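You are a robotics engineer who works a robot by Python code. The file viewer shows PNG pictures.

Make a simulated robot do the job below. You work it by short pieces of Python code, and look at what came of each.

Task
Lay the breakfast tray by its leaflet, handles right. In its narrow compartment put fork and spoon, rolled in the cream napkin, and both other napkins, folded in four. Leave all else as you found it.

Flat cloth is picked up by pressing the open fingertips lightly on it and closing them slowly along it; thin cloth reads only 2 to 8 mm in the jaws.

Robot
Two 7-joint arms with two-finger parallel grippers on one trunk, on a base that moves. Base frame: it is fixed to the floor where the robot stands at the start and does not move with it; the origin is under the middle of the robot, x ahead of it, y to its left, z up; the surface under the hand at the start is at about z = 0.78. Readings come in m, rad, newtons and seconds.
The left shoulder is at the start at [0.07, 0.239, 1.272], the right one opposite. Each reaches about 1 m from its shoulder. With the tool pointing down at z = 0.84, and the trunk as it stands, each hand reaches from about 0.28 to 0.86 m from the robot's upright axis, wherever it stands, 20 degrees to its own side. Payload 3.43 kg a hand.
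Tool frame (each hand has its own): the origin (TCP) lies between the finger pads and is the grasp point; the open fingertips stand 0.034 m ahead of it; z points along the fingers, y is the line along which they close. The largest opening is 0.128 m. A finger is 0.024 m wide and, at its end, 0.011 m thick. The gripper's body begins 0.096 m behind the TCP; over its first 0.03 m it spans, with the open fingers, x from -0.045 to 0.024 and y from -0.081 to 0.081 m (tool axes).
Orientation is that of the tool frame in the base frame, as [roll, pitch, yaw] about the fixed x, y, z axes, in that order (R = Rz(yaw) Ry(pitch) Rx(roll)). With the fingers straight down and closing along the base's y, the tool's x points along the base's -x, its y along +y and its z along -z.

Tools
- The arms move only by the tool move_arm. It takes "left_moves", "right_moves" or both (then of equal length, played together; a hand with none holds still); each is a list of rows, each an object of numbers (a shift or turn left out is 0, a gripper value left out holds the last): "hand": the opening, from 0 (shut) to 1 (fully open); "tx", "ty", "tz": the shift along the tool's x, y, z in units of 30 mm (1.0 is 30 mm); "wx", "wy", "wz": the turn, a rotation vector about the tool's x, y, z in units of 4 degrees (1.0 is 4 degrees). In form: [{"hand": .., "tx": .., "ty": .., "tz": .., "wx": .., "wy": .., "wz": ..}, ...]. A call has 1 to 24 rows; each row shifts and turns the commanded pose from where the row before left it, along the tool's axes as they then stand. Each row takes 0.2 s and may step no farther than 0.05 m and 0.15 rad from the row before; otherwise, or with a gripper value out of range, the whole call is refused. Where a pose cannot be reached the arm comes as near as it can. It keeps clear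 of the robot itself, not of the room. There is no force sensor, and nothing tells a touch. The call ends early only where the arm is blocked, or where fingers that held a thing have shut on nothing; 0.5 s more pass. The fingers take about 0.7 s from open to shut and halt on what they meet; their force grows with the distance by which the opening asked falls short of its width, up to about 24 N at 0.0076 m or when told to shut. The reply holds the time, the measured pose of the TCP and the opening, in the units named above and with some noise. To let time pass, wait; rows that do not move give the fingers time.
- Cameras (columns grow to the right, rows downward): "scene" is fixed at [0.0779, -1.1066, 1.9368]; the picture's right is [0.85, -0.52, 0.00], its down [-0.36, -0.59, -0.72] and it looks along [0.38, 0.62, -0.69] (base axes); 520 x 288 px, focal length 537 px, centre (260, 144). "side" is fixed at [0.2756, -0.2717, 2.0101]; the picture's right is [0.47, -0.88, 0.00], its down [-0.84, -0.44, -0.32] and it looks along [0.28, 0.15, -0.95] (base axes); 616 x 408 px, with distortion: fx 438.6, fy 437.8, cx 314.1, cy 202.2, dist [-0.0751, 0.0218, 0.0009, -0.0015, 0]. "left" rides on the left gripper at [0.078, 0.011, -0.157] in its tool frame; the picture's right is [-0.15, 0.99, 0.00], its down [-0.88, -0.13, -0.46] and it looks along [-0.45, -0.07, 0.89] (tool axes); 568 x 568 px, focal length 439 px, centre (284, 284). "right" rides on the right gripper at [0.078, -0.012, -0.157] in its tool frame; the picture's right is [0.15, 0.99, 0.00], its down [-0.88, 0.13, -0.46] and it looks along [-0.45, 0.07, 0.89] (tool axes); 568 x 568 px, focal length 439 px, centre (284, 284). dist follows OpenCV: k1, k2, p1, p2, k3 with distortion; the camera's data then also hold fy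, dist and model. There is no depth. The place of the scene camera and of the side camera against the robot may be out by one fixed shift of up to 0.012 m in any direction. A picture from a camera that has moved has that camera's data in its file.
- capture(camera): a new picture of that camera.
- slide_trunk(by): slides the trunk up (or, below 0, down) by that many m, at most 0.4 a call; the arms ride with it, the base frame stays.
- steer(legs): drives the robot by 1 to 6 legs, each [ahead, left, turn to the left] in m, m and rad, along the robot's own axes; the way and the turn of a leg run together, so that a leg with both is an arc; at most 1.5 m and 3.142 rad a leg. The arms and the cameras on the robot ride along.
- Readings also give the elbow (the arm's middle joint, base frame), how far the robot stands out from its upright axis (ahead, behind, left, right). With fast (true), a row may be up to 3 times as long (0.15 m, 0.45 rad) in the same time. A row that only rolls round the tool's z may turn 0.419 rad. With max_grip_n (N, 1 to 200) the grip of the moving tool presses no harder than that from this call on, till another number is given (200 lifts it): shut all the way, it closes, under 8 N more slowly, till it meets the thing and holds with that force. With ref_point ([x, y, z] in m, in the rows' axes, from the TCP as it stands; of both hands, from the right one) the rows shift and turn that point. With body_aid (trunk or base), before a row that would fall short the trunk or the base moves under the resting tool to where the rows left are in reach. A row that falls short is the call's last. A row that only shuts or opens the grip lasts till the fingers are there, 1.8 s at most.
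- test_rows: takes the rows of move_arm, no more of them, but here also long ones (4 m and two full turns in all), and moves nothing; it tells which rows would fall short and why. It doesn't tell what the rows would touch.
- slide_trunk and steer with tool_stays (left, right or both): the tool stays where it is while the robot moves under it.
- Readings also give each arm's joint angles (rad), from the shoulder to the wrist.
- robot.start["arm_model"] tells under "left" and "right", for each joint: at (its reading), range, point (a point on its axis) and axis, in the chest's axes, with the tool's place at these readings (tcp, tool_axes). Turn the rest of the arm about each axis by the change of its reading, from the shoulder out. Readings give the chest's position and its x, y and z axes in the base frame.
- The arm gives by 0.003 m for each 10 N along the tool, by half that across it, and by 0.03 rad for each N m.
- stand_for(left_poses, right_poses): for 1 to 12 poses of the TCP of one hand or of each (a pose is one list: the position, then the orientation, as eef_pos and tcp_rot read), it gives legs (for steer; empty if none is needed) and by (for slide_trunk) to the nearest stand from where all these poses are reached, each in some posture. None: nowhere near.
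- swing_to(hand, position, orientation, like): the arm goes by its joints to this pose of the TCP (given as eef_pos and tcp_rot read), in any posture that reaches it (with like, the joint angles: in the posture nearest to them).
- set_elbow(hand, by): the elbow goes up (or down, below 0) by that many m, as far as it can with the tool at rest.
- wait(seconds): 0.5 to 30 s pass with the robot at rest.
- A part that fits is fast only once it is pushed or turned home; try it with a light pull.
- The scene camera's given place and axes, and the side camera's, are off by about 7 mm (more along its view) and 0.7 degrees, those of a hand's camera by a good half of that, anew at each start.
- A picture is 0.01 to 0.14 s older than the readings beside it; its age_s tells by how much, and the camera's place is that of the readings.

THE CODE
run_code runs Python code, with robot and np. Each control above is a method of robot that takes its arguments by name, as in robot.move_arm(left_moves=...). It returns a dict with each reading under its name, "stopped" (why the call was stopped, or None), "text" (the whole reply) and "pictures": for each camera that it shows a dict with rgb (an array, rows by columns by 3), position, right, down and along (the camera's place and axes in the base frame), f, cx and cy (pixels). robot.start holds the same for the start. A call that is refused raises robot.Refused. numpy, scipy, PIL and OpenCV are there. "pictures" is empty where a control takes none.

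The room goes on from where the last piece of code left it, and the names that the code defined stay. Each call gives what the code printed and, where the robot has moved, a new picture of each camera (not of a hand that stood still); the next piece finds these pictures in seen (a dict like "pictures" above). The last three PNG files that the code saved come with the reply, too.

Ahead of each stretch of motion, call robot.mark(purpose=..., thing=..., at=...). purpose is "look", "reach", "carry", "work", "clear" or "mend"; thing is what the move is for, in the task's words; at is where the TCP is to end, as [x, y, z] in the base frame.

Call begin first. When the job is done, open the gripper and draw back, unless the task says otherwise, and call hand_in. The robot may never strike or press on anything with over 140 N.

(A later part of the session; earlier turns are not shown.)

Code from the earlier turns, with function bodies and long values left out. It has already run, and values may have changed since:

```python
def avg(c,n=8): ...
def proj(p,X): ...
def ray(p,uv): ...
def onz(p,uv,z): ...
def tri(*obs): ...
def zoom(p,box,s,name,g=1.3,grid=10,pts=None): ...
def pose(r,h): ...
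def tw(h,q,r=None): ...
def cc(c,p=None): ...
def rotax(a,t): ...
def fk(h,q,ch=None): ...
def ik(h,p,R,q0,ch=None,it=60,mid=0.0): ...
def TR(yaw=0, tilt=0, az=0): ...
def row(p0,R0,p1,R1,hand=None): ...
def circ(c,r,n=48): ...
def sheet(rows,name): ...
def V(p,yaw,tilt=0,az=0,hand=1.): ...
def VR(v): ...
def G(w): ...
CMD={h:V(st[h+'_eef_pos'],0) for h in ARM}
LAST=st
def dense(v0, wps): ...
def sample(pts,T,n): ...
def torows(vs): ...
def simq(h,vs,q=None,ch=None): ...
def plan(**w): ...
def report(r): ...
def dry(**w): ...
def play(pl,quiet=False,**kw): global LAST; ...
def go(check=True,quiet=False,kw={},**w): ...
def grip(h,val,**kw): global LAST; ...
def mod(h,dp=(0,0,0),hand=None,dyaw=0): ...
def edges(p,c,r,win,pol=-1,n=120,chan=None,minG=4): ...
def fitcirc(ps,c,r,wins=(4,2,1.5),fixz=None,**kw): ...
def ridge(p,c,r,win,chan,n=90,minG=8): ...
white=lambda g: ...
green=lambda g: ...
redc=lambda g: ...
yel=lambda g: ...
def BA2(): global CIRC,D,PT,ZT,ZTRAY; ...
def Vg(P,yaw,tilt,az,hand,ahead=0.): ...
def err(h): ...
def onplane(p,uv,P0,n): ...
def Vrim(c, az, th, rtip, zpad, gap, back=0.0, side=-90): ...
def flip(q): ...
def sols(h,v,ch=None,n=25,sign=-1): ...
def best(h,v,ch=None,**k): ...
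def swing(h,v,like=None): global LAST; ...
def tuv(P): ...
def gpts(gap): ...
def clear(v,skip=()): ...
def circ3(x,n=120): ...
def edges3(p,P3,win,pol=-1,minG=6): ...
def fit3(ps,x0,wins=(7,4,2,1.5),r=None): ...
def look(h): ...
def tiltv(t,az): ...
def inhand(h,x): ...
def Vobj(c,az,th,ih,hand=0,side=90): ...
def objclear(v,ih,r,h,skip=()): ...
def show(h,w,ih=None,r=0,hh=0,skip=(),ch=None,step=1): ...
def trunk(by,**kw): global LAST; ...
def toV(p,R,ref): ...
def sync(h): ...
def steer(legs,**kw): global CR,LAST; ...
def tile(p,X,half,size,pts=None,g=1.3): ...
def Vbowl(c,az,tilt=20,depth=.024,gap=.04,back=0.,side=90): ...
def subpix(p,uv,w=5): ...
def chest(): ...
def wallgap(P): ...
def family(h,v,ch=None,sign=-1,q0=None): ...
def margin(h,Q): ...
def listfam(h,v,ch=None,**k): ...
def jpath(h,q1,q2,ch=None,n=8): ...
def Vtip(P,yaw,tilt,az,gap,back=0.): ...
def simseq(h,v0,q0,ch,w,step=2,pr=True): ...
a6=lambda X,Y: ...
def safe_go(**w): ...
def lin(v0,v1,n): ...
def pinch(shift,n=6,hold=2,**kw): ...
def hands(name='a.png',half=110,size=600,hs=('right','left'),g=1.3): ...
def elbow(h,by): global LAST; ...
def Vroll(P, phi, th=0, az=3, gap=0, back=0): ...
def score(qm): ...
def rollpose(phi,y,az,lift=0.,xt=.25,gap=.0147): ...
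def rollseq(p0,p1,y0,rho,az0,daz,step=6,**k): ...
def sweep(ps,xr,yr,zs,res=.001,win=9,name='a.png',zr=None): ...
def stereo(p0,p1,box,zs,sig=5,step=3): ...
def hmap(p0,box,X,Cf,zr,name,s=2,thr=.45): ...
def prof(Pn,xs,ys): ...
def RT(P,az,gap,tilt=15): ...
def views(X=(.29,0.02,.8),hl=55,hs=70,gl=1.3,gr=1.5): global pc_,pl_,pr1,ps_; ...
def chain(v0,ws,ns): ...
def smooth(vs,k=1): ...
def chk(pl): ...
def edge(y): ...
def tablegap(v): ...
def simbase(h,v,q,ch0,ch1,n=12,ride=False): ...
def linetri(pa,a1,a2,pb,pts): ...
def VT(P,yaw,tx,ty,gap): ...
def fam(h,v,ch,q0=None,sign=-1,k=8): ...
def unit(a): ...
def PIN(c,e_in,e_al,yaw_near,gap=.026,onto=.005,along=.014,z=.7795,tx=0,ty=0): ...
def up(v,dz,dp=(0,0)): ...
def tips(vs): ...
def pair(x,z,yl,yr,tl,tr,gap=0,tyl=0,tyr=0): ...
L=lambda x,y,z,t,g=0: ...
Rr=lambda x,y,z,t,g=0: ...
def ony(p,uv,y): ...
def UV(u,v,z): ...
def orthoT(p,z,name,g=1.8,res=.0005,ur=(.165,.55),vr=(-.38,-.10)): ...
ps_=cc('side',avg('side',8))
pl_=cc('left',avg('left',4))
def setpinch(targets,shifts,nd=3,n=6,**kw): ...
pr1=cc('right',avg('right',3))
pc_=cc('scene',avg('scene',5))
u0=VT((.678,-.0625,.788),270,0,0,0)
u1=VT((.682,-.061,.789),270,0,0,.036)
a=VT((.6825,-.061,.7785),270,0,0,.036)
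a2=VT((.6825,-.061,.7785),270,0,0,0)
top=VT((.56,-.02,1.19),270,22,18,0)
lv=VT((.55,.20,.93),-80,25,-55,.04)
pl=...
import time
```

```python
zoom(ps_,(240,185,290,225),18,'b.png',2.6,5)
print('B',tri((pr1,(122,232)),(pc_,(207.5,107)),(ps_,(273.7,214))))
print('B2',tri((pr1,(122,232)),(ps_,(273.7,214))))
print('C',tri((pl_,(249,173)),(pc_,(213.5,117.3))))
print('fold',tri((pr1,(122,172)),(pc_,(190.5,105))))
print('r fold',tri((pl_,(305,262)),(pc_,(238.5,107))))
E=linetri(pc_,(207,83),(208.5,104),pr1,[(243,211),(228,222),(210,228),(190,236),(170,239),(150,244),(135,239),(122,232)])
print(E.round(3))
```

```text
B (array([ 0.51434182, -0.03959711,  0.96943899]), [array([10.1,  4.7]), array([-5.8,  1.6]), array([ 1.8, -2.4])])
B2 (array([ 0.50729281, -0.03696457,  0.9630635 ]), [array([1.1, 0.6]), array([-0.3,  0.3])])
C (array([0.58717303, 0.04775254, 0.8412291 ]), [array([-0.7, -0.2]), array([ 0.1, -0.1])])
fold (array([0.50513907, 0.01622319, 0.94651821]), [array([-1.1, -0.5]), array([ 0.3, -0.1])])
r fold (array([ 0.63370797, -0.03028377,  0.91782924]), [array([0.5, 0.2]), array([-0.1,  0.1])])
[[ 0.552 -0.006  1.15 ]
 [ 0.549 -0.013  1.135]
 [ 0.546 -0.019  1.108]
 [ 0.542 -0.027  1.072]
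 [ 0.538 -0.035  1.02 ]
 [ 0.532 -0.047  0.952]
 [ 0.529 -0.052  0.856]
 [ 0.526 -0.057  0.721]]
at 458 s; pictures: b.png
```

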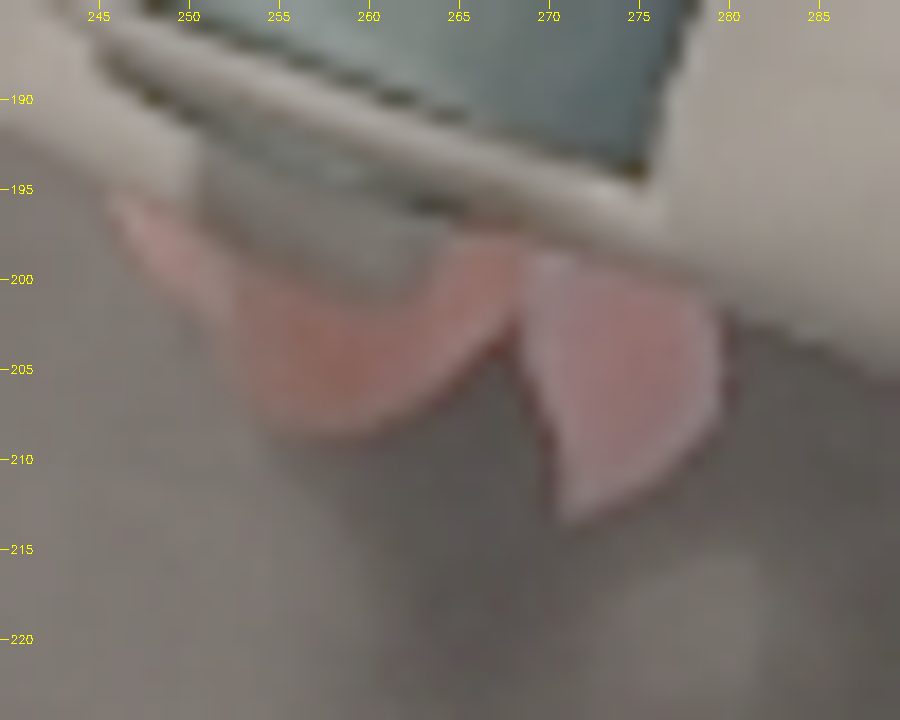

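```python
pr1=cc('right',avg('right',3)); pc_=cc('scene',avg('scene',8)); ps_=cc('side',avg('side',6)); pl_=cc('left',avg('left',3))
Bs=[onz(pr1,(122,232),z) for z in np.arange(.90,1.0,.01)]
print(np.round(Bs,3)); print(proj(ps_,np.array(Bs)).round(1)); print(proj(pl_,np.array(Bs)).round(1))
zoom(pc_,(185,78,225,122),22,'b.png',2.4,5,pts=proj(pc_,np.array(Bs)))
zoom(pr1,(100,160,260,270),6,'a.png',2.2,20)
zoom(ps_,(250,190,290,225),20,'c.png',2.6,5,pts=proj(ps_,np.array(Bs)))
```

```text
[[ 0.511 -0.042  0.9  ]
 [ 0.511 -0.041  0.91 ]
 [ 0.51  -0.04   0.92 ]
 [ 0.509 -0.039  0.93 ]
 [ 0.508 -0.038  0.94 ]
 [ 0.507 -0.038  0.95 ]
 [ 0.507 -0.037  0.96 ]
 [ 0.506 -0.036  0.97 ]
 [ 0.505 -0.035  0.98 ]
 [ 0.504 -0.034  0.99 ]]
[[277.8 220.8]
 [277.  219.8]
 [276.3 218.8]
 [275.6 217.9]
 [274.8 216.9]
 [274.  215.9]
 [273.3 214.8]
 [272.5 213.8]
 [271.6 212.7]
 [270.8 211.6]]
[[182.  284.2]
 [184.5 294. ]
 [186.9 304. ]
 [189.4 314. ]
 [191.9 324.1]
 [194.5 334.3]
 [197.  344.5]
 [199.6 354.9]
 [202.2 365.3]
 [204.9 375.9]]
at 458 s; pictures: b.png, a.png, c.png
```

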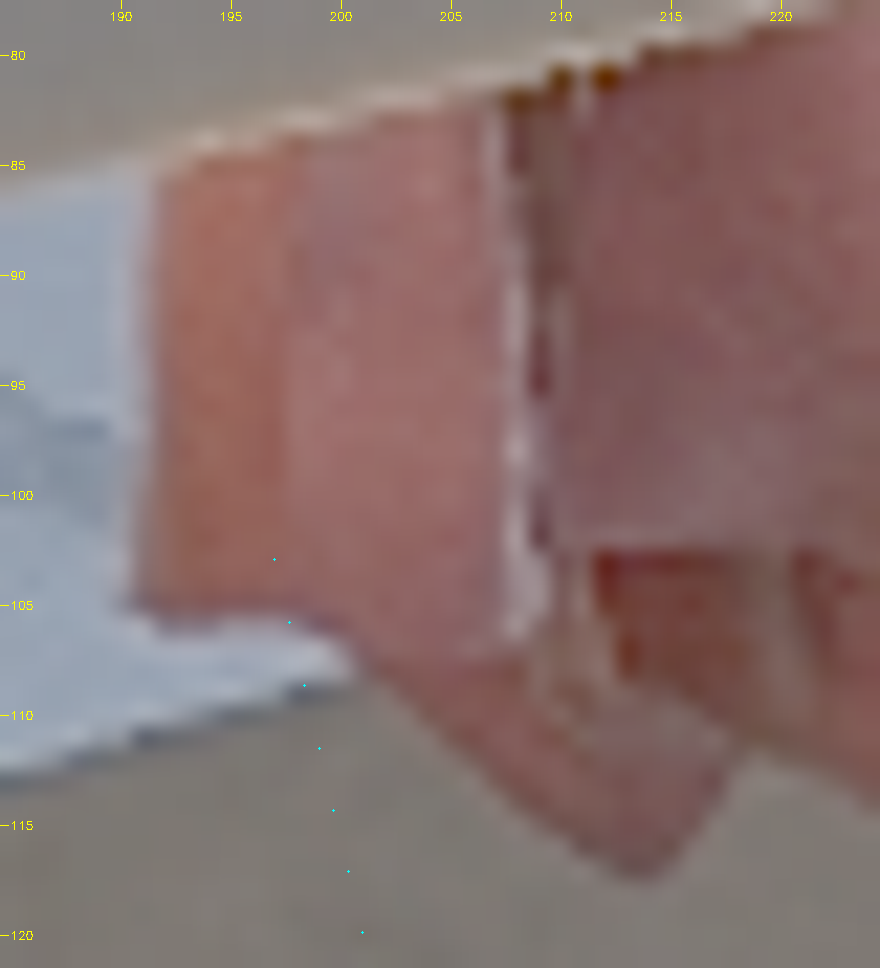

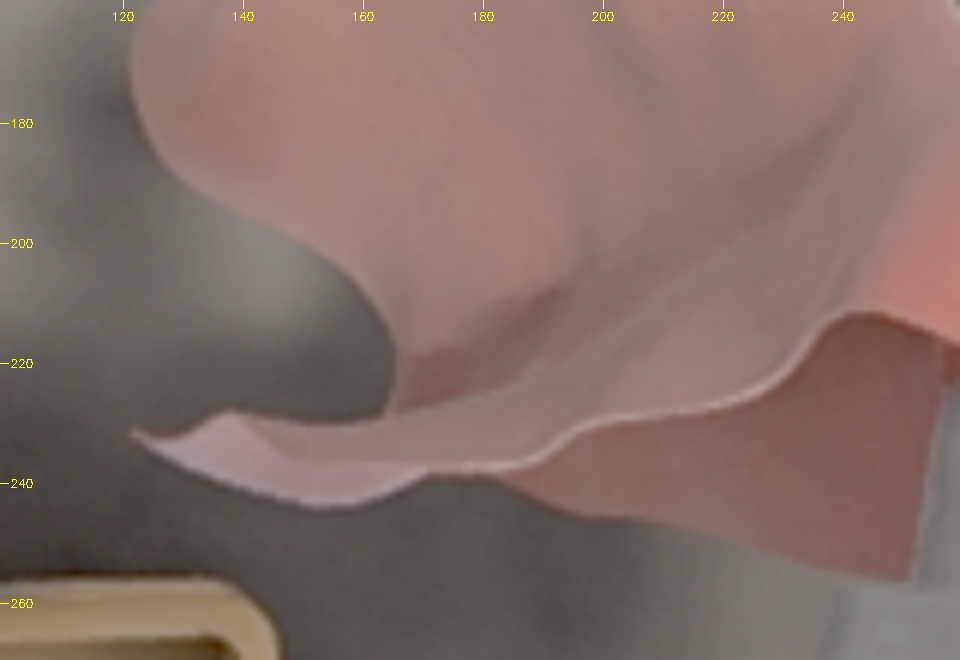

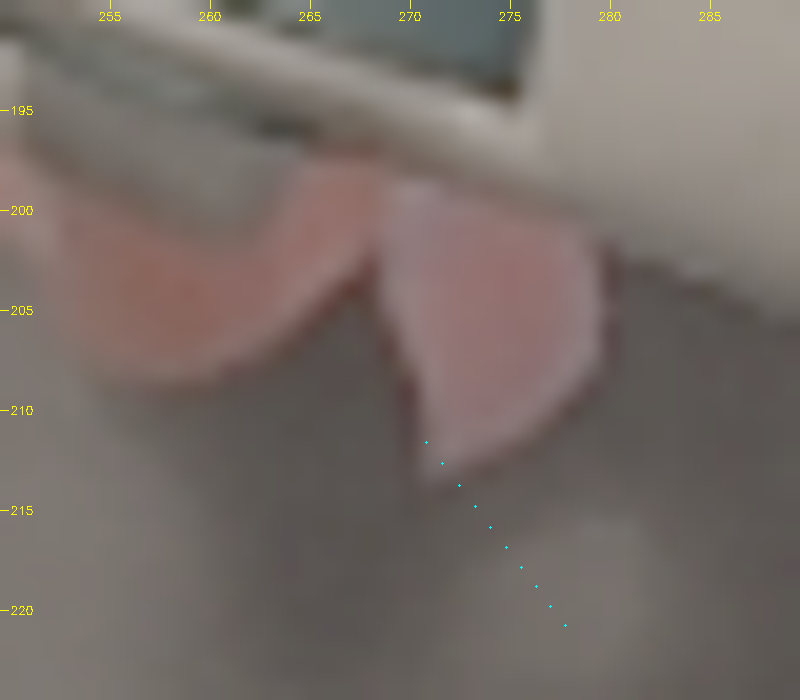

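```python
top2=VT((.56,-.02,1.19),200,22,18,0)
s=np.linspace(0,1,13); s=3*s**2-2*s**3
lv2=VT((.505,.17,.975),-72,28,-58,.04)
pl={'right':np.array([VT((.56,-.02,1.19),270-70*t,22,18,0) for t in s]),'left':CMD['left']+(lv2-CMD['left'])*s[:,None]}
if chk(pl):
    robot.mark(purpose='reach',thing='red napkin',at=[float(x) for x in lv2[:3]])
    play(pl,max_grip_n=8); time.sleep(3)
    views((.56,0,.98),hl=70,hs=60,gl=1.9,gr=1.9)
```

```text
every row is in reach
right ik 0.0001 q [ 1.58  0.38 -1.44  2.01 -1.92  1.4   1.31] dq 0.15 wall 0.942 step 0.0 0.151 ('rim3', 378.1, 'zf', 1.1843, 'zb', 1.2672) zb 1.2672
left ik 0.0001 q [ 0.05  0.32  0.32  1.87  1.38 -1.56 -1.22] dq 0.03 wall 0.155 step 0.009 0.018 ('wall', 50.8, 'zf', 0.9143, 'zb', 0.9272) zb 0.9272
at 458 s; pictures: scene, side
```

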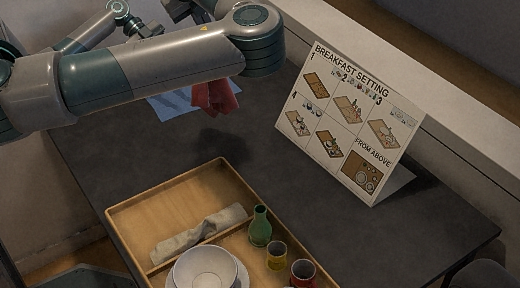

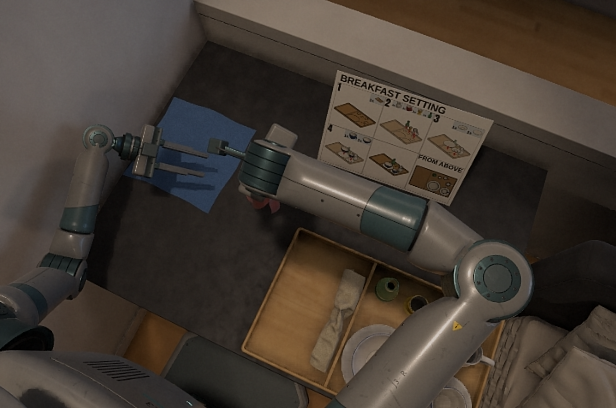

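```python
s=np.linspace(0,1,15); s=3*s**2-2*s**3
pl={'right':np.array([VT((.56,-.02,1.19),270-70*t,22,18,0) for t in s]),'left':CMD['left']+(lv2-CMD['left'])*s[:,None]}
if chk(pl):
    robot.mark(purpose='reach',thing='red napkin',at=[float(x) for x in lv2[:3]])
    play(pl,max_grip_n=8); time.sleep(3)
    views((.56,0,.98),hl=70,hs=60,gl=1.9,gr=1.9)
```

```text
every row is in reach
right ik 0.0001 q [ 1.58  0.38 -1.44  2.01 -1.92  1.4   1.31] dq 0.13 wall 0.942 step 0.0 0.13 ('rim3', 378.1, 'zf', 1.1843, 'zb', 1.2672) zb 1.2672
left ik 0.0001 q [ 0.05  0.32  0.32  1.87  1.38 -1.56 -1.22] dq 0.03 wall 0.155 step 0.007 0.016 ('wall', 50.8, 'zf', 0.9143, 'zb', 0.9272) zb 0.9272
left [0.4906 0.1983 0.9903] err mm [-1.1  0.7  0.6] deg [ 0.1  0.1 -0. ] gap 0.0409 q [ 0.04  0.32  0.32  1.88  1.39 -1.57 -1.22] elb [0.087, 0.309, 0.98]
right [ 0.5459 -0.0301  1.2204] err mm [-1.6  0.1  0.5] deg [-0.1 -0.2  0.2] gap 0.0023 q [ 1.58  0.37 -1.44  2.03 -1.92  1.41  1.32] elb [0.452, -0.438, 1.389]
t 461.0 chest [-0.0258, -0.0739, 1.3812] stopped None
at 463 s; pictures: scene, right, left, side, a.png
```

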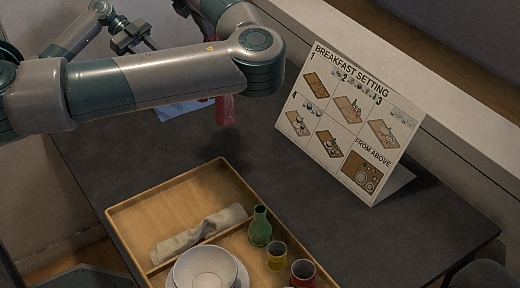

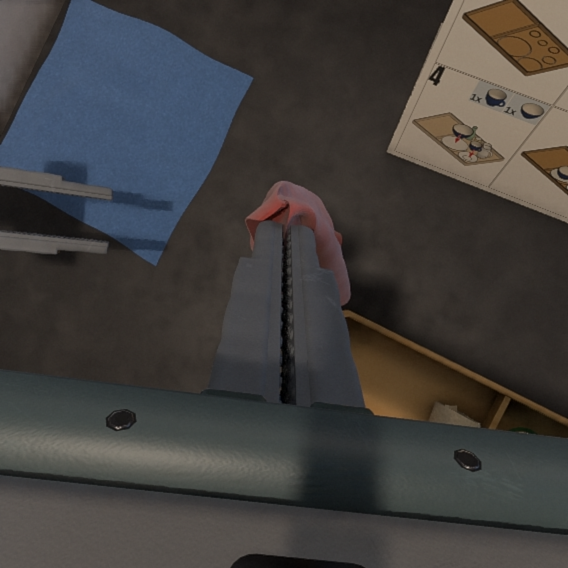

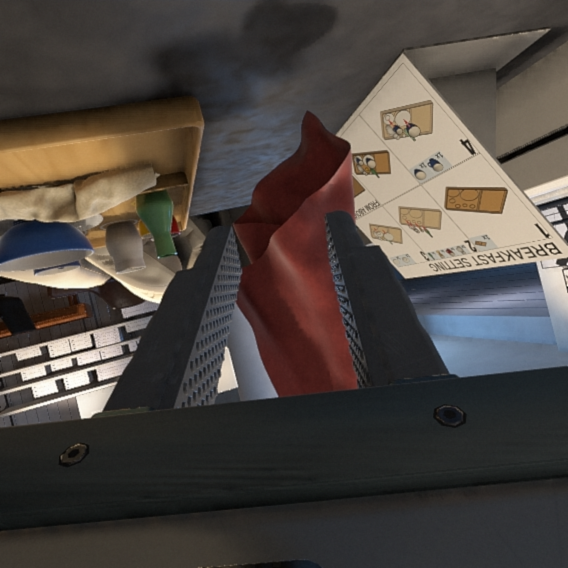

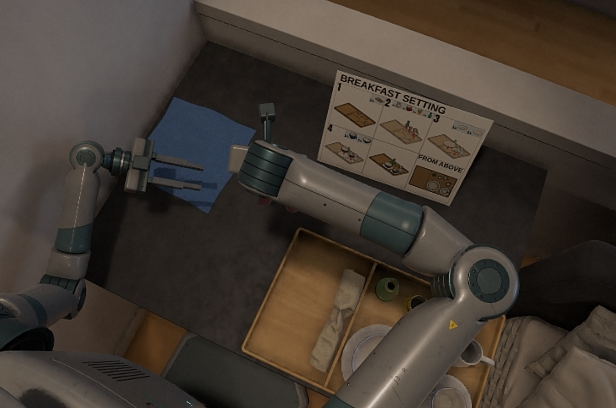

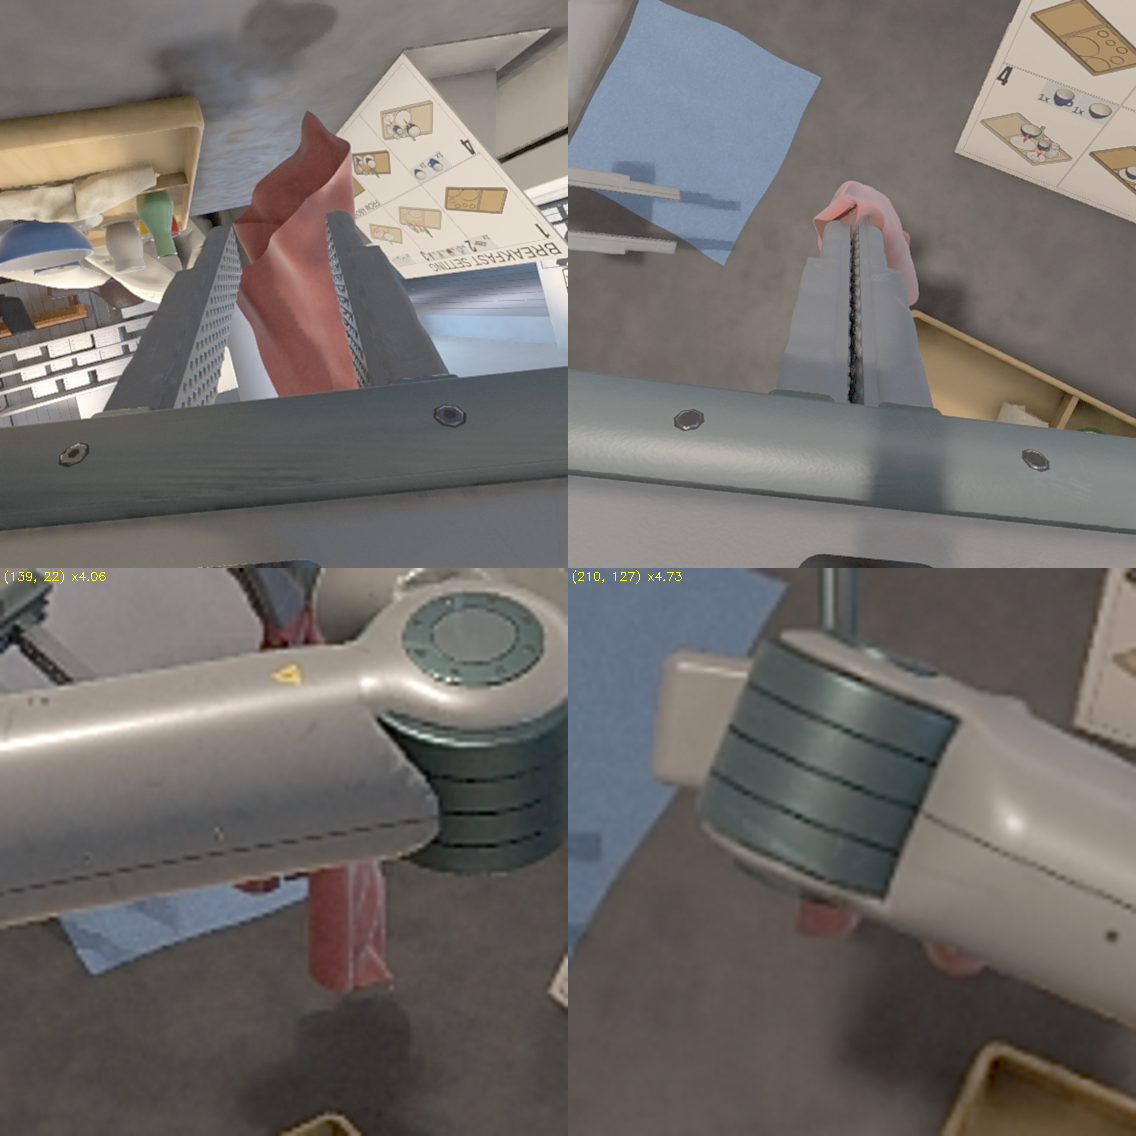

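```python
pr1=cc('right',avg('right',3)); pc_=cc('scene',avg('scene',8)); ps_=cc('side',avg('side',6)); pl_=cc('left',avg('left',4))
zoom(pl_,(200,100,380,410),3.5,'a.png',2.6,20)
zoom(pc_,(185,85,245,130),16,'b.png',2.4,5)
zoom(ps_,(250,185,305,225),18,'c.png',2.6,5)
```

```text
at 463 s; pictures: a.png, b.png, c.png
```

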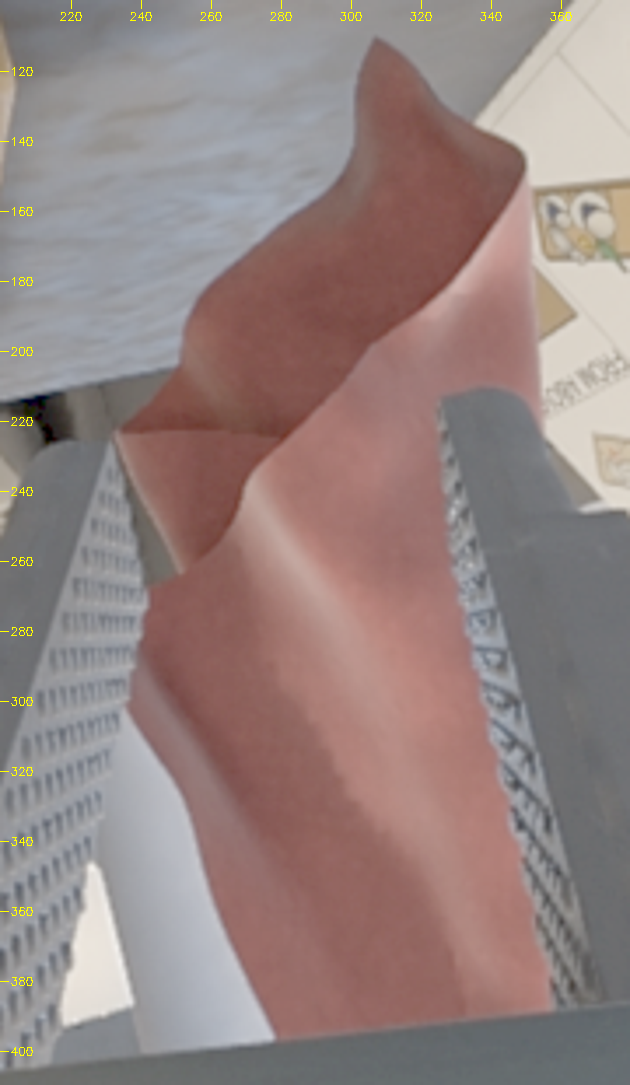

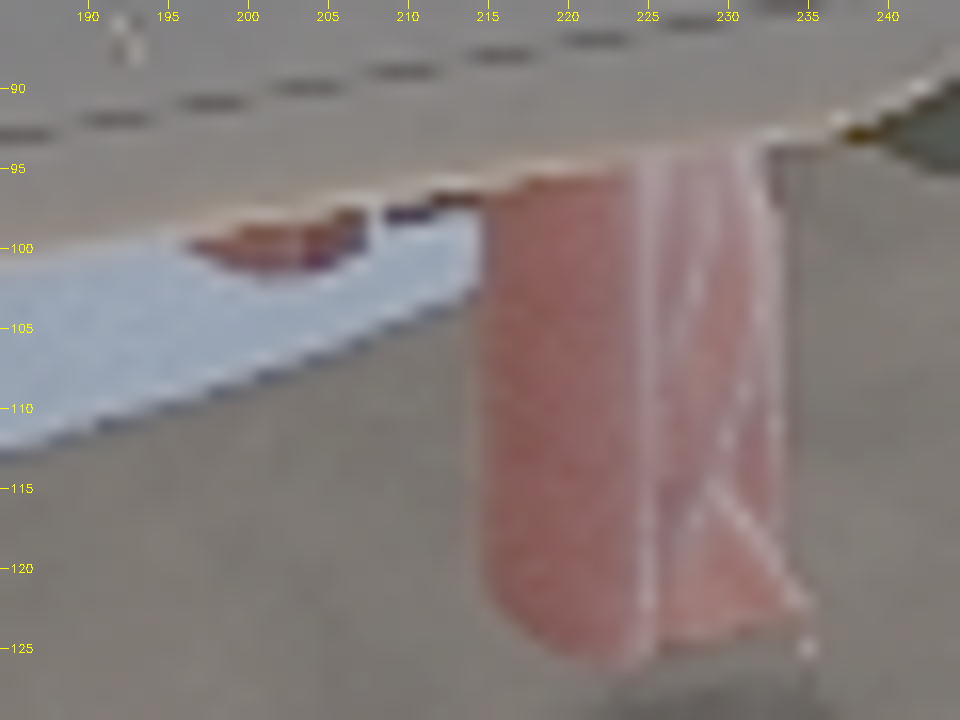

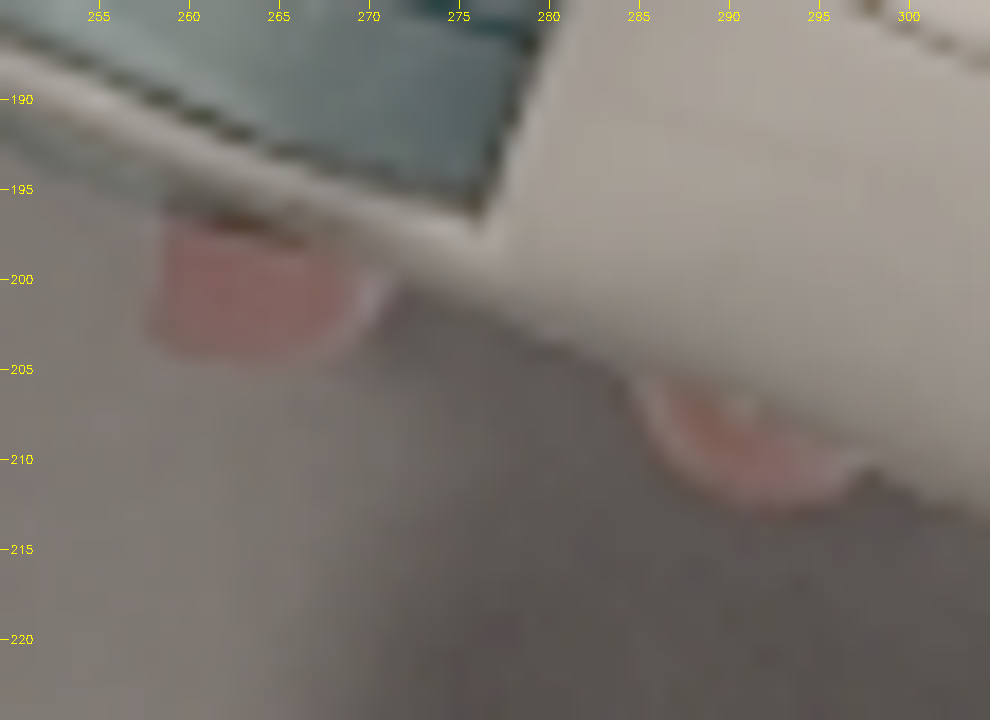

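```python
for a,b in [((196,99.7),(257.8,203.5)),((203,102),(267,204.5)),((207.5,99),(271,200.5))]:
    X,e=tri((pc_,a),(ps_,b)); print(X.round(4),e,proj(pl_,X).round(0),proj(pr1,X).round(0))
def atdist(p,uv,X0):
    d=ray(p,uv)[0]; return p['position']+d*((np.array(X0)-p['position'])@d)
for uv in [(242,268),(252,263),(270,240),(305,198),(349,145),(236,302),(252,328),(278,396),(307,110)]: print(uv,ony(pl_,uv,.01).round(3),ony(pl_,uv,.03).round(3))
print(pl_['position'])
```

```text
[0.5168 0.011  0.9634] [array([-1.1,  0.3]), array([ 0.9, -1. ])] [231. 256.] [253. 292.]
[ 0.5262 -0.0121  0.9667] [array([-1.7,  0.5]), array([ 1.3, -1.4])] [237. 261.] [278. 295.]
[ 0.5377 -0.0183  0.977 ] [array([-1.8,  0.6]), array([ 1.4, -1.5])] [251. 270.] [288. 288.]
(242, 268) [0.523 0.01  0.975] [0.518 0.03  0.976]
(252, 263) [0.532 0.01  0.973] [0.527 0.03  0.974]
(270, 240) [0.552 0.01  0.957] [0.546 0.03  0.96 ]
(305, 198) [0.593 0.01  0.928] [0.584 0.03  0.932]
(349, 145) [0.647 0.01  0.888] [0.635 0.03  0.894]
(236, 302) [0.511 0.01  1.001] [0.507 0.03  1.   ]
(252, 328) [0.519 0.01  1.024] [0.514 0.03  1.023]
(278, 396) [0.526 0.01  1.084] [0.521 0.03  1.078]
(307, 110) [0.615 0.01  0.852] [0.605 0.03  0.86 ]
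[0.43597011 0.35824382 0.99445425]
at 463 s; pictures: none, as the robot has not moved
```

```python
plA=pl_
lv3=VT((.478,.085,.985),-66,36,-55,.065)
print(clear(lv3))
pl=plan(left=[(lv3,.09,0)])
if chk(pl):
    robot.mark(purpose='reach',thing='red napkin',at=[float(x) for x in lv3[:3]])
    play(pl)
    plB=cc('left',avg('left',4)); pr1=cc('right',avg('right',3))
    zoom(plB,(160,60,420,420),3,'a.png',2.6,20)
```

```text
('wall', 166.0, 'zf', 0.9688, 'zb', 0.9639)
every row is in reach
left ik 0.0 q [-0.07  0.14  0.25  2.13  1.17 -1.45 -1.09] dq 0.05 wall 0.171 step 0.015 0.021 ('wall', 73.0, 'zf', 0.9614, 'zb', 0.9591) zb 0.9591
left [0.4605 0.1113 1.0001] err mm [-0.5  0.4  1.1] deg [-0.1 -0.  -0.1] gap 0.0649 q [-0.08  0.15  0.26  2.14  1.19 -1.45 -1.08] elb [0.037, 0.237, 0.958]
right [ 0.5461 -0.0303  1.2202] err mm [-1.4 -0.1  0.3] deg [-0.  -0.3  0.2] gap 0.0023 q [ 1.58  0.37 -1.44  2.03 -1.93  1.41  1.32] elb [0.452, -0.438, 1.389]
t 465.2 chest [-0.026, -0.0742, 1.3815] stopped None
at 465 s; pictures: scene, left, side, a.png
```

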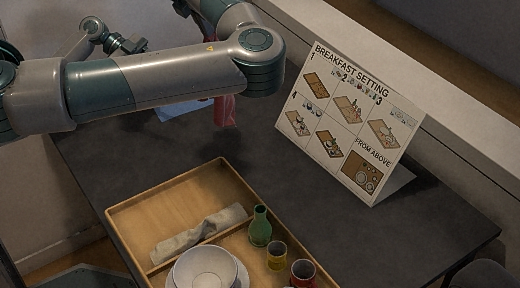

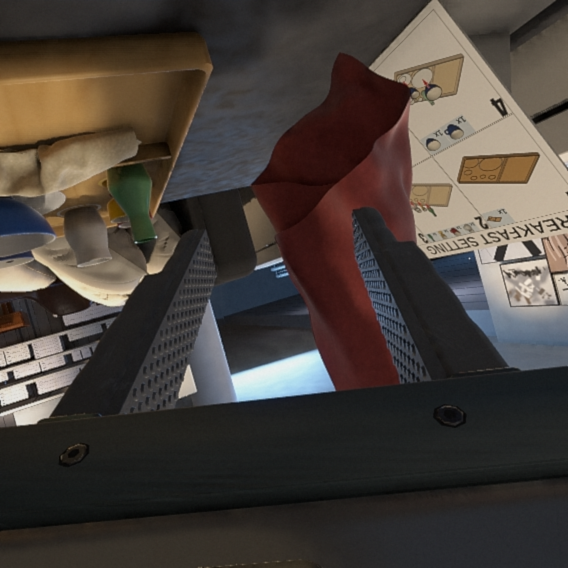

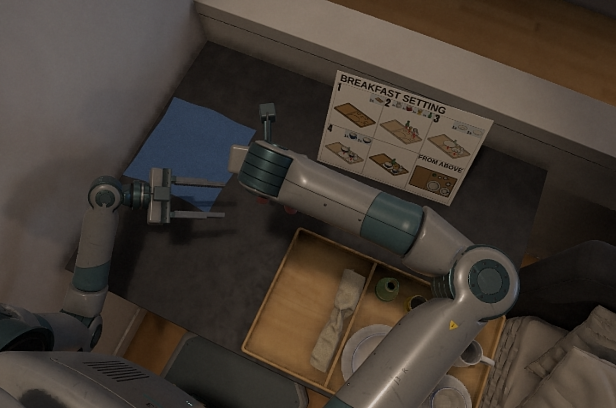

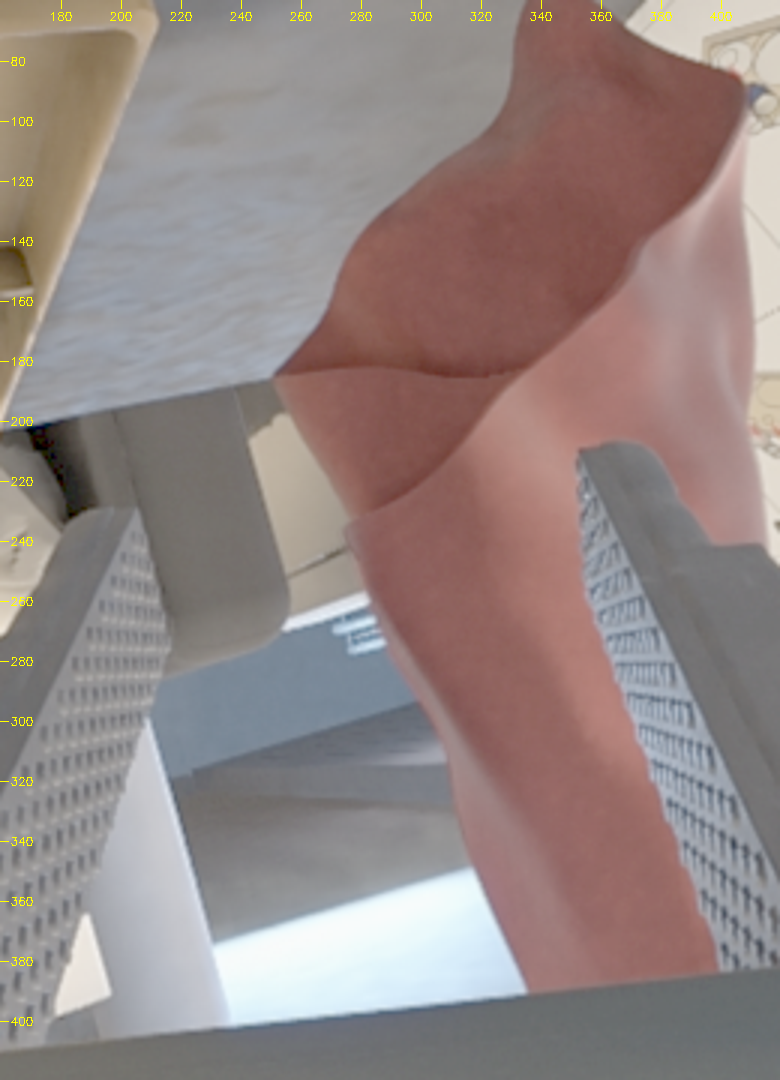

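```python
print(tri((plB,(275,235)),(ps_,(257.8,203.5)),(pc_,(196,99.7))))
print(tri((plB,(275,235)),(ps_,(257.8,203.5))))
print(tri((plB,(275,235)),(pc_,(196,99.7))))
print('C',tri((plA,(307,110)),(plB,(342,53))))
print('D fold',tri((plA,(233,223)),(plB,(251,185))))
print('flute',tri((plA,(349,145)),(plB,(409,90))))
print('kink',tri((plA,(270,240)),(plB,(322,197))))
box=(270,150,400,385)
X,Cf=stereo(plB,plA,box,np.linspace(0,1,2)) if False else (None,None)
for uv in [(275,235),(283,255),(310,320),(335,390)]: print(uv,[ony(plB,uv,y).round(3) for y in (0,.01,.02)])
P,R=pose(LAST,'left'); print(R.round(2))
```

```text
(array([0.51388307, 0.00506554, 0.97392758]), [array([-1.1, -3.6]), array([ 1.8, -0.3]), array([-1.5, -1.1])])
(array([0.51132249, 0.00849632, 0.97642689]), [array([-1.4, -0.1]), array([ 0. , -0.4])])
(array([ 0.51611486, -0.00147157,  0.97497085]), [array([-1.7, -0.8]), array([ 0.2, -0.4])])
C (array([ 0.63485809, -0.02809218,  0.83770995]), [array([0.6, 1. ]), array([-0.6, -1.3])])
D fold (array([ 0.54936415, -0.08612877,  0.92131159]), [array([-0.2, -0.4]), array([0.3, 0.5])])
flute (array([0.6359262 , 0.02973536, 0.89675877]), [array([1.2, 2.7]), array([-1.2, -3.4])])
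kink (array([0.55122458, 0.01351242, 0.95863892]), [array([0.4, 1. ]), array([-0.5, -1.2])])
(275, 235) [array([0.516, 0.   , 0.976]), array([0.512, 0.01 , 0.977]), array([0.507, 0.02 , 0.978])]
(283, 255) [array([0.518, 0.   , 0.99 ]), array([0.513, 0.01 , 0.991]), array([0.508, 0.02 , 0.991])]
(310, 320) [array([0.525, 0.   , 1.037]), array([0.52 , 0.01 , 1.036]), array([0.514, 0.02 , 1.035])]
(335, 390) [array([0.529, 0.   , 1.089]), array([0.524, 0.01 , 1.085]), array([0.518, 0.02 , 1.082])]
[[-0.09  0.86  0.5 ]
 [ 0.43  0.48 -0.76]
 [-0.9   0.14 -0.41]]
at 465 s; pictures: none, as the robot has not moved
```

```python
az=np.radians(-40); d=np.array([np.cos(az),np.sin(az),0]); n=np.array([-d[1],d[0],0])
P1=np.array([.513,.006,.976])
tip=P1+.025*d+.007*n+[.002,-.002,.008]
gl=Vtip(tip,-40,72,-40,.05); pre=Vtip(tip-.045*d+[0,0,.008],-42,71,-42,.055)
pl=plan(left=[(pre,.09,.02),(gl,.06,0)])
if chk(pl):
    robot.mark(purpose='reach',thing='red napkin',at=[float(x) for x in gl[:3]])
    play(pl)
    plC=cc('left',avg('left',3)); pr1=cc('right',avg('right',3)); ps_=cc('side',avg('side',4))
    sheet([[tile(plC,tip,170,568,g=2.6),tile(ps_,tip,35,568,g=2.2)]],'a.png')
```

```text
every row is in reach
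left ik 0.0 q [-0.1  -0.21  0.15  2.13  0.79 -1.19 -0.94] dq 0.08 wall 0.24 step 0.017 0.086 ('wall', 166.0, 'zf', 0.9688, 'zb', 0.9639) zb 0.9442
left [0.5125 0.0147 0.9953] err mm [-1.4  0.6  0.8] deg [ 0.  -0.1  0.2] gap 0.05 q [-0.11 -0.16  0.11  2.14  0.79 -1.14 -0.9 ] elb [0.023, 0.099, 0.958]
right [ 0.5457 -0.0314  1.2204] err mm [-1.8 -1.2  0.5] deg [-0.  -0.3  0.2] gap 0.0023 q [ 1.58  0.37 -1.44  2.03 -1.93  1.41  1.32] elb [0.452, -0.438, 1.389]
t 468.4 chest [-0.0263, -0.0752, 1.3818] stopped None
at 469 s; pictures: scene, left, side, a.png
```

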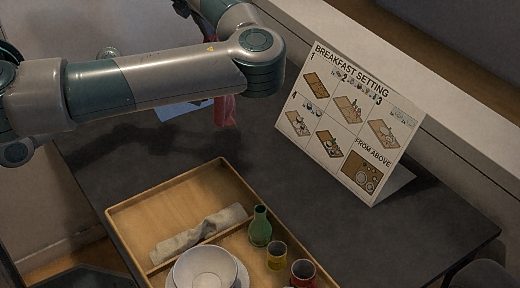

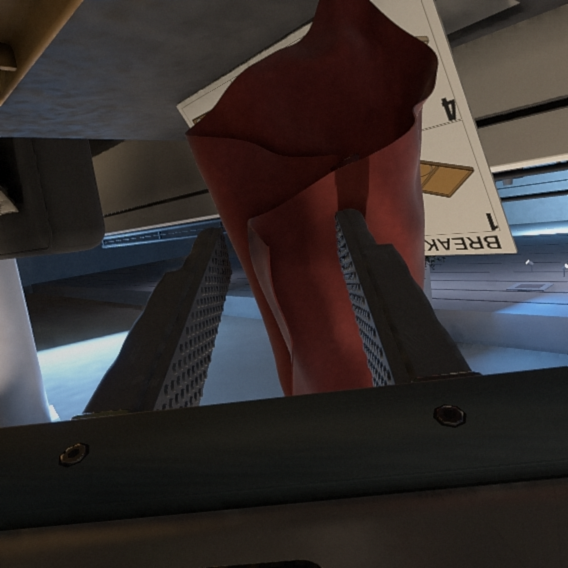

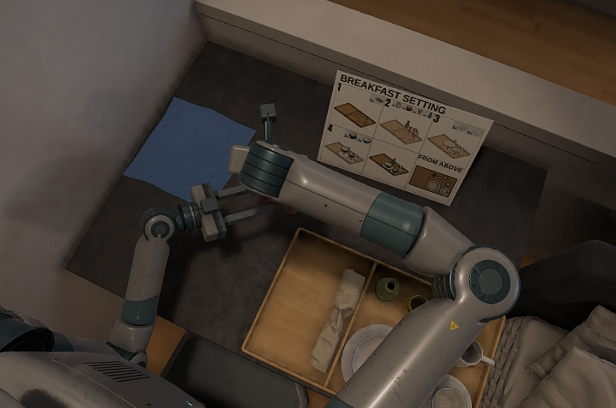

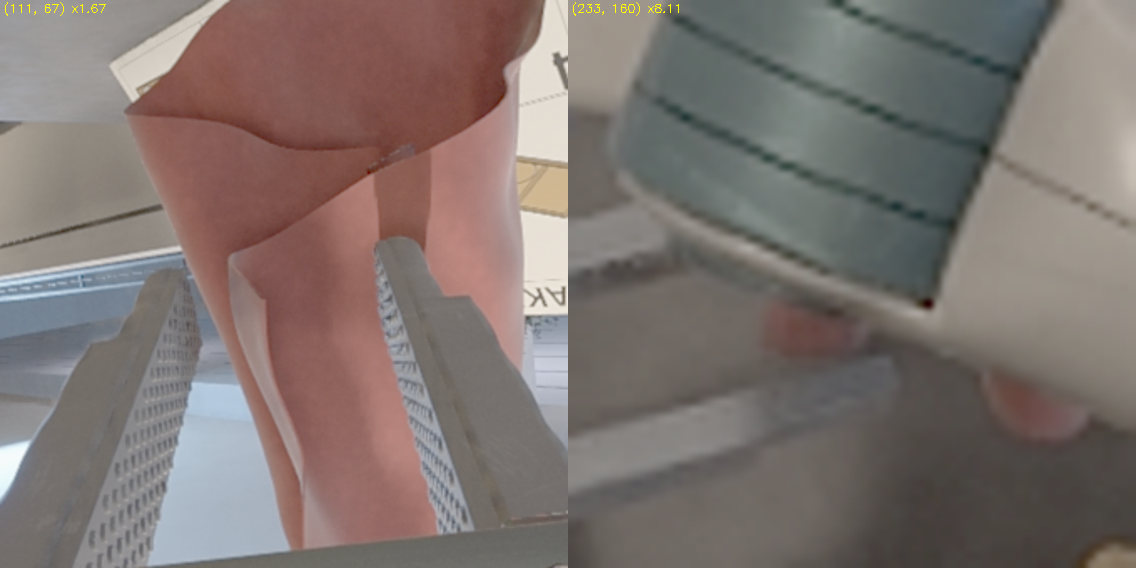

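```python
P,R=pose(LAST,'left')
X,e=tri((plB,(275,235)),(plC,(270,247))); print(X.round(4),e,(R.T@(X-P)).round(4))
for uv in [(248,222),(332,170),(292,350)]:
    d_=ray(plC,uv)[0]
    print(uv,[ (R.T@(plC['position']+d_*t-P)).round(3) for t in (.19,.21,.23)])
zoom(plC,(220,150,380,400),4.4,'a.png',3.0,20)
```

```text
[0.505  0.02   0.9812] [array([-0.8,  6.1]), array([  2.8, -10. ])] [ 0.0162 -0.0008 -0.0044]
(248, 222) [array([ 0.013, -0.013,  0.026]), array([ 0.007, -0.015,  0.045]), array([ 0.001, -0.017,  0.064])]
(332, 170) [array([0.029, 0.025, 0.032]), array([0.024, 0.027, 0.051]), array([0.02 , 0.028, 0.07 ])]
(292, 350) [array([-0.038, -0.001,  0.002]), array([-0.05 , -0.002,  0.018]), array([-0.061, -0.003,  0.034])]
at 469 s; pictures: a.png
```

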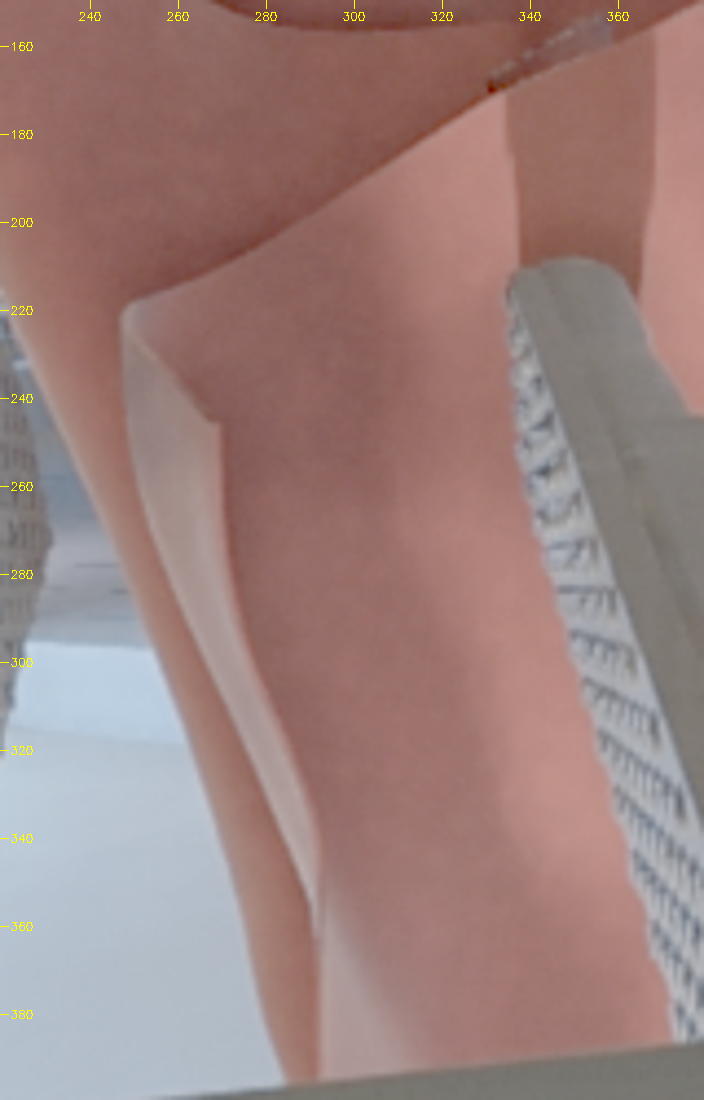

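```python
g2=CMD['left'].copy(); g2[6]=0; g2[:3]+=R@np.array([0,-.004,-.002])
play({'left':np.vstack([lin(CMD['left'],g2,5),g2,g2])},max_grip_n=8)
plC=cc('left',avg('left',3)); zoom(plC,(180,120,400,400),3.6,'a.png',3.0,20)
```

```text
left [0.5086 0.0132 0.9958] err mm [-1.3  1.   0.7] deg [-0.2 -0.2  0.2] gap 0.0019 q [-0.12 -0.16  0.11  2.15  0.8  -1.14 -0.89] elb [0.019, 0.1, 0.958]
right [ 0.5456 -0.0315  1.2205] err mm [-1.9 -1.3  0.6] deg [-0.  -0.3  0.2] gap 0.0023 q [ 1.58  0.37 -1.44  2.03 -1.93  1.41  1.32] elb [0.452, -0.438, 1.389]
t 472.6 chest [-0.0263, -0.0752, 1.3818] stopped None
at 473 s; pictures: scene, left, side, a.png
```

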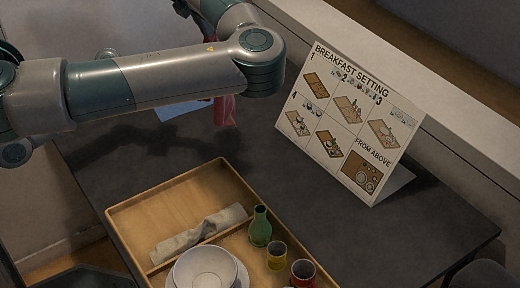

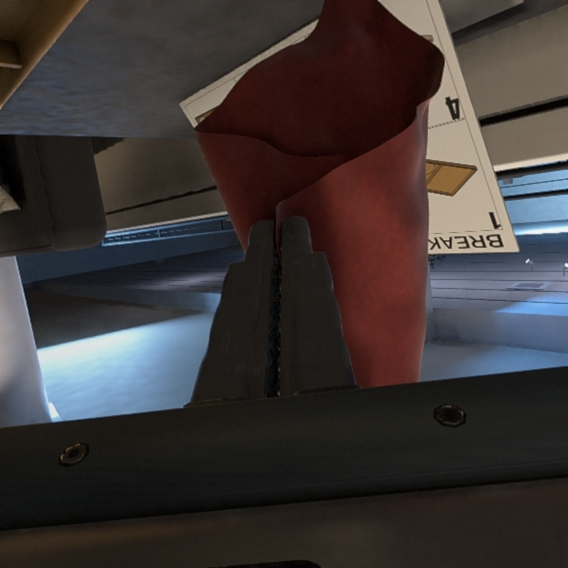

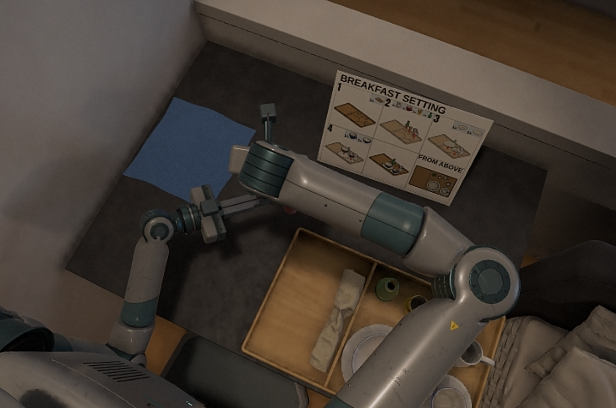

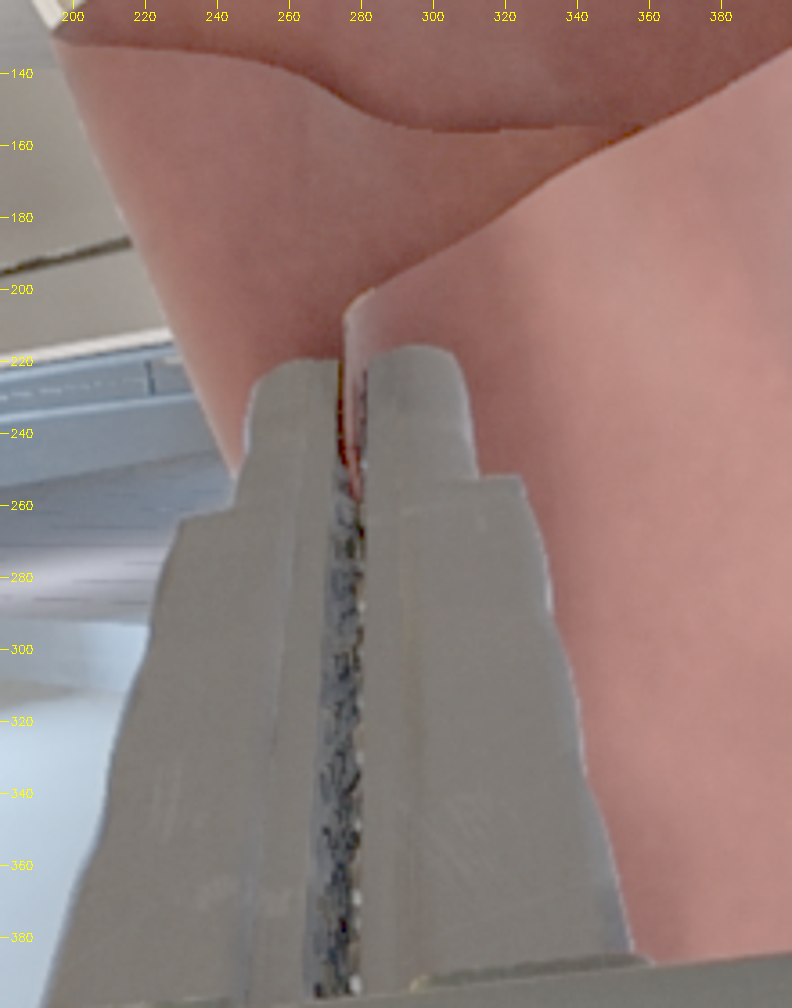

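```python
wl=[VT((.545,.09,1.015),-60,60,-35,0),VT((.56,.165,1.06),-80,59,-18,0),VT((.565,.198,1.10),-90,58,-6,0)]
wr=[VT((.56,-.03,1.165),225,23,15,0),VT((.562,-.038,1.13),250,24,12,0),VT((.565,-.042,1.10),270,25,8,0)]
pl={'left':smooth(chain(CMD['left'],wl,[6,5,5]),2),'right':smooth(chain(CMD['right'],wr,[6,5,5]),2)}
print(np.linalg.norm(tips(pl['left'])-tips(pl['right']),axis=1).round(3))
if chk(pl):
    robot.mark(purpose='work',thing='red napkin',at=[float(x) for x in wl[-1][:3]])
    play(pl,max_grip_n=8); time.sleep(2)
    views((.56,0.08,.98),hl=85,hs=80,gl=1.9,gr=1.9)
```

```text
[0.207 0.2   0.194 0.191 0.189 0.189 0.19  0.191 0.194 0.198 0.205 0.212
 0.217 0.222 0.227 0.233 0.24 ]
every row is in reach
left ik 0.0 q [ 0.15  0.32 -0.02  2.44  0.28 -1.53 -1.27] dq 0.05 wall 0.183 step 0.017 0.109 ('rim3', 177.2, 'zf', 0.9738, 'zb', 0.9448) zb 0.9448
right ik 0.0001 q [ 1.64  0.31 -1.77  2.   -2.05  1.32  0.22] dq 0.08 wall 0.916 step 0.007 0.09 ('rim3', 287.8, 'zf', 1.0958, 'zb', 1.1836) zb 1.1836
left [0.5346 0.2017 1.1182] err mm [-1.6  0.7  0.3] deg [-0.2 -0.2  0.1] gap 0.0019 q [ 0.14  0.32 -0.01  2.46  0.28 -1.53 -1.27] elb [0.128, 0.3, 0.984]
right [ 0.549  -0.0474  1.1309] err mm [-1.7 -0.8  0.4] deg [0.  0.1 0.1] gap 0.0023 q [ 1.65  0.31 -1.77  2.02 -2.05  1.32  0.24] elb [0.458, -0.412, 1.409]
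t 477.2 chest [-0.0258, -0.0742, 1.3815] stopped None
at 478 s; pictures: scene, right, left, side, a.png
```

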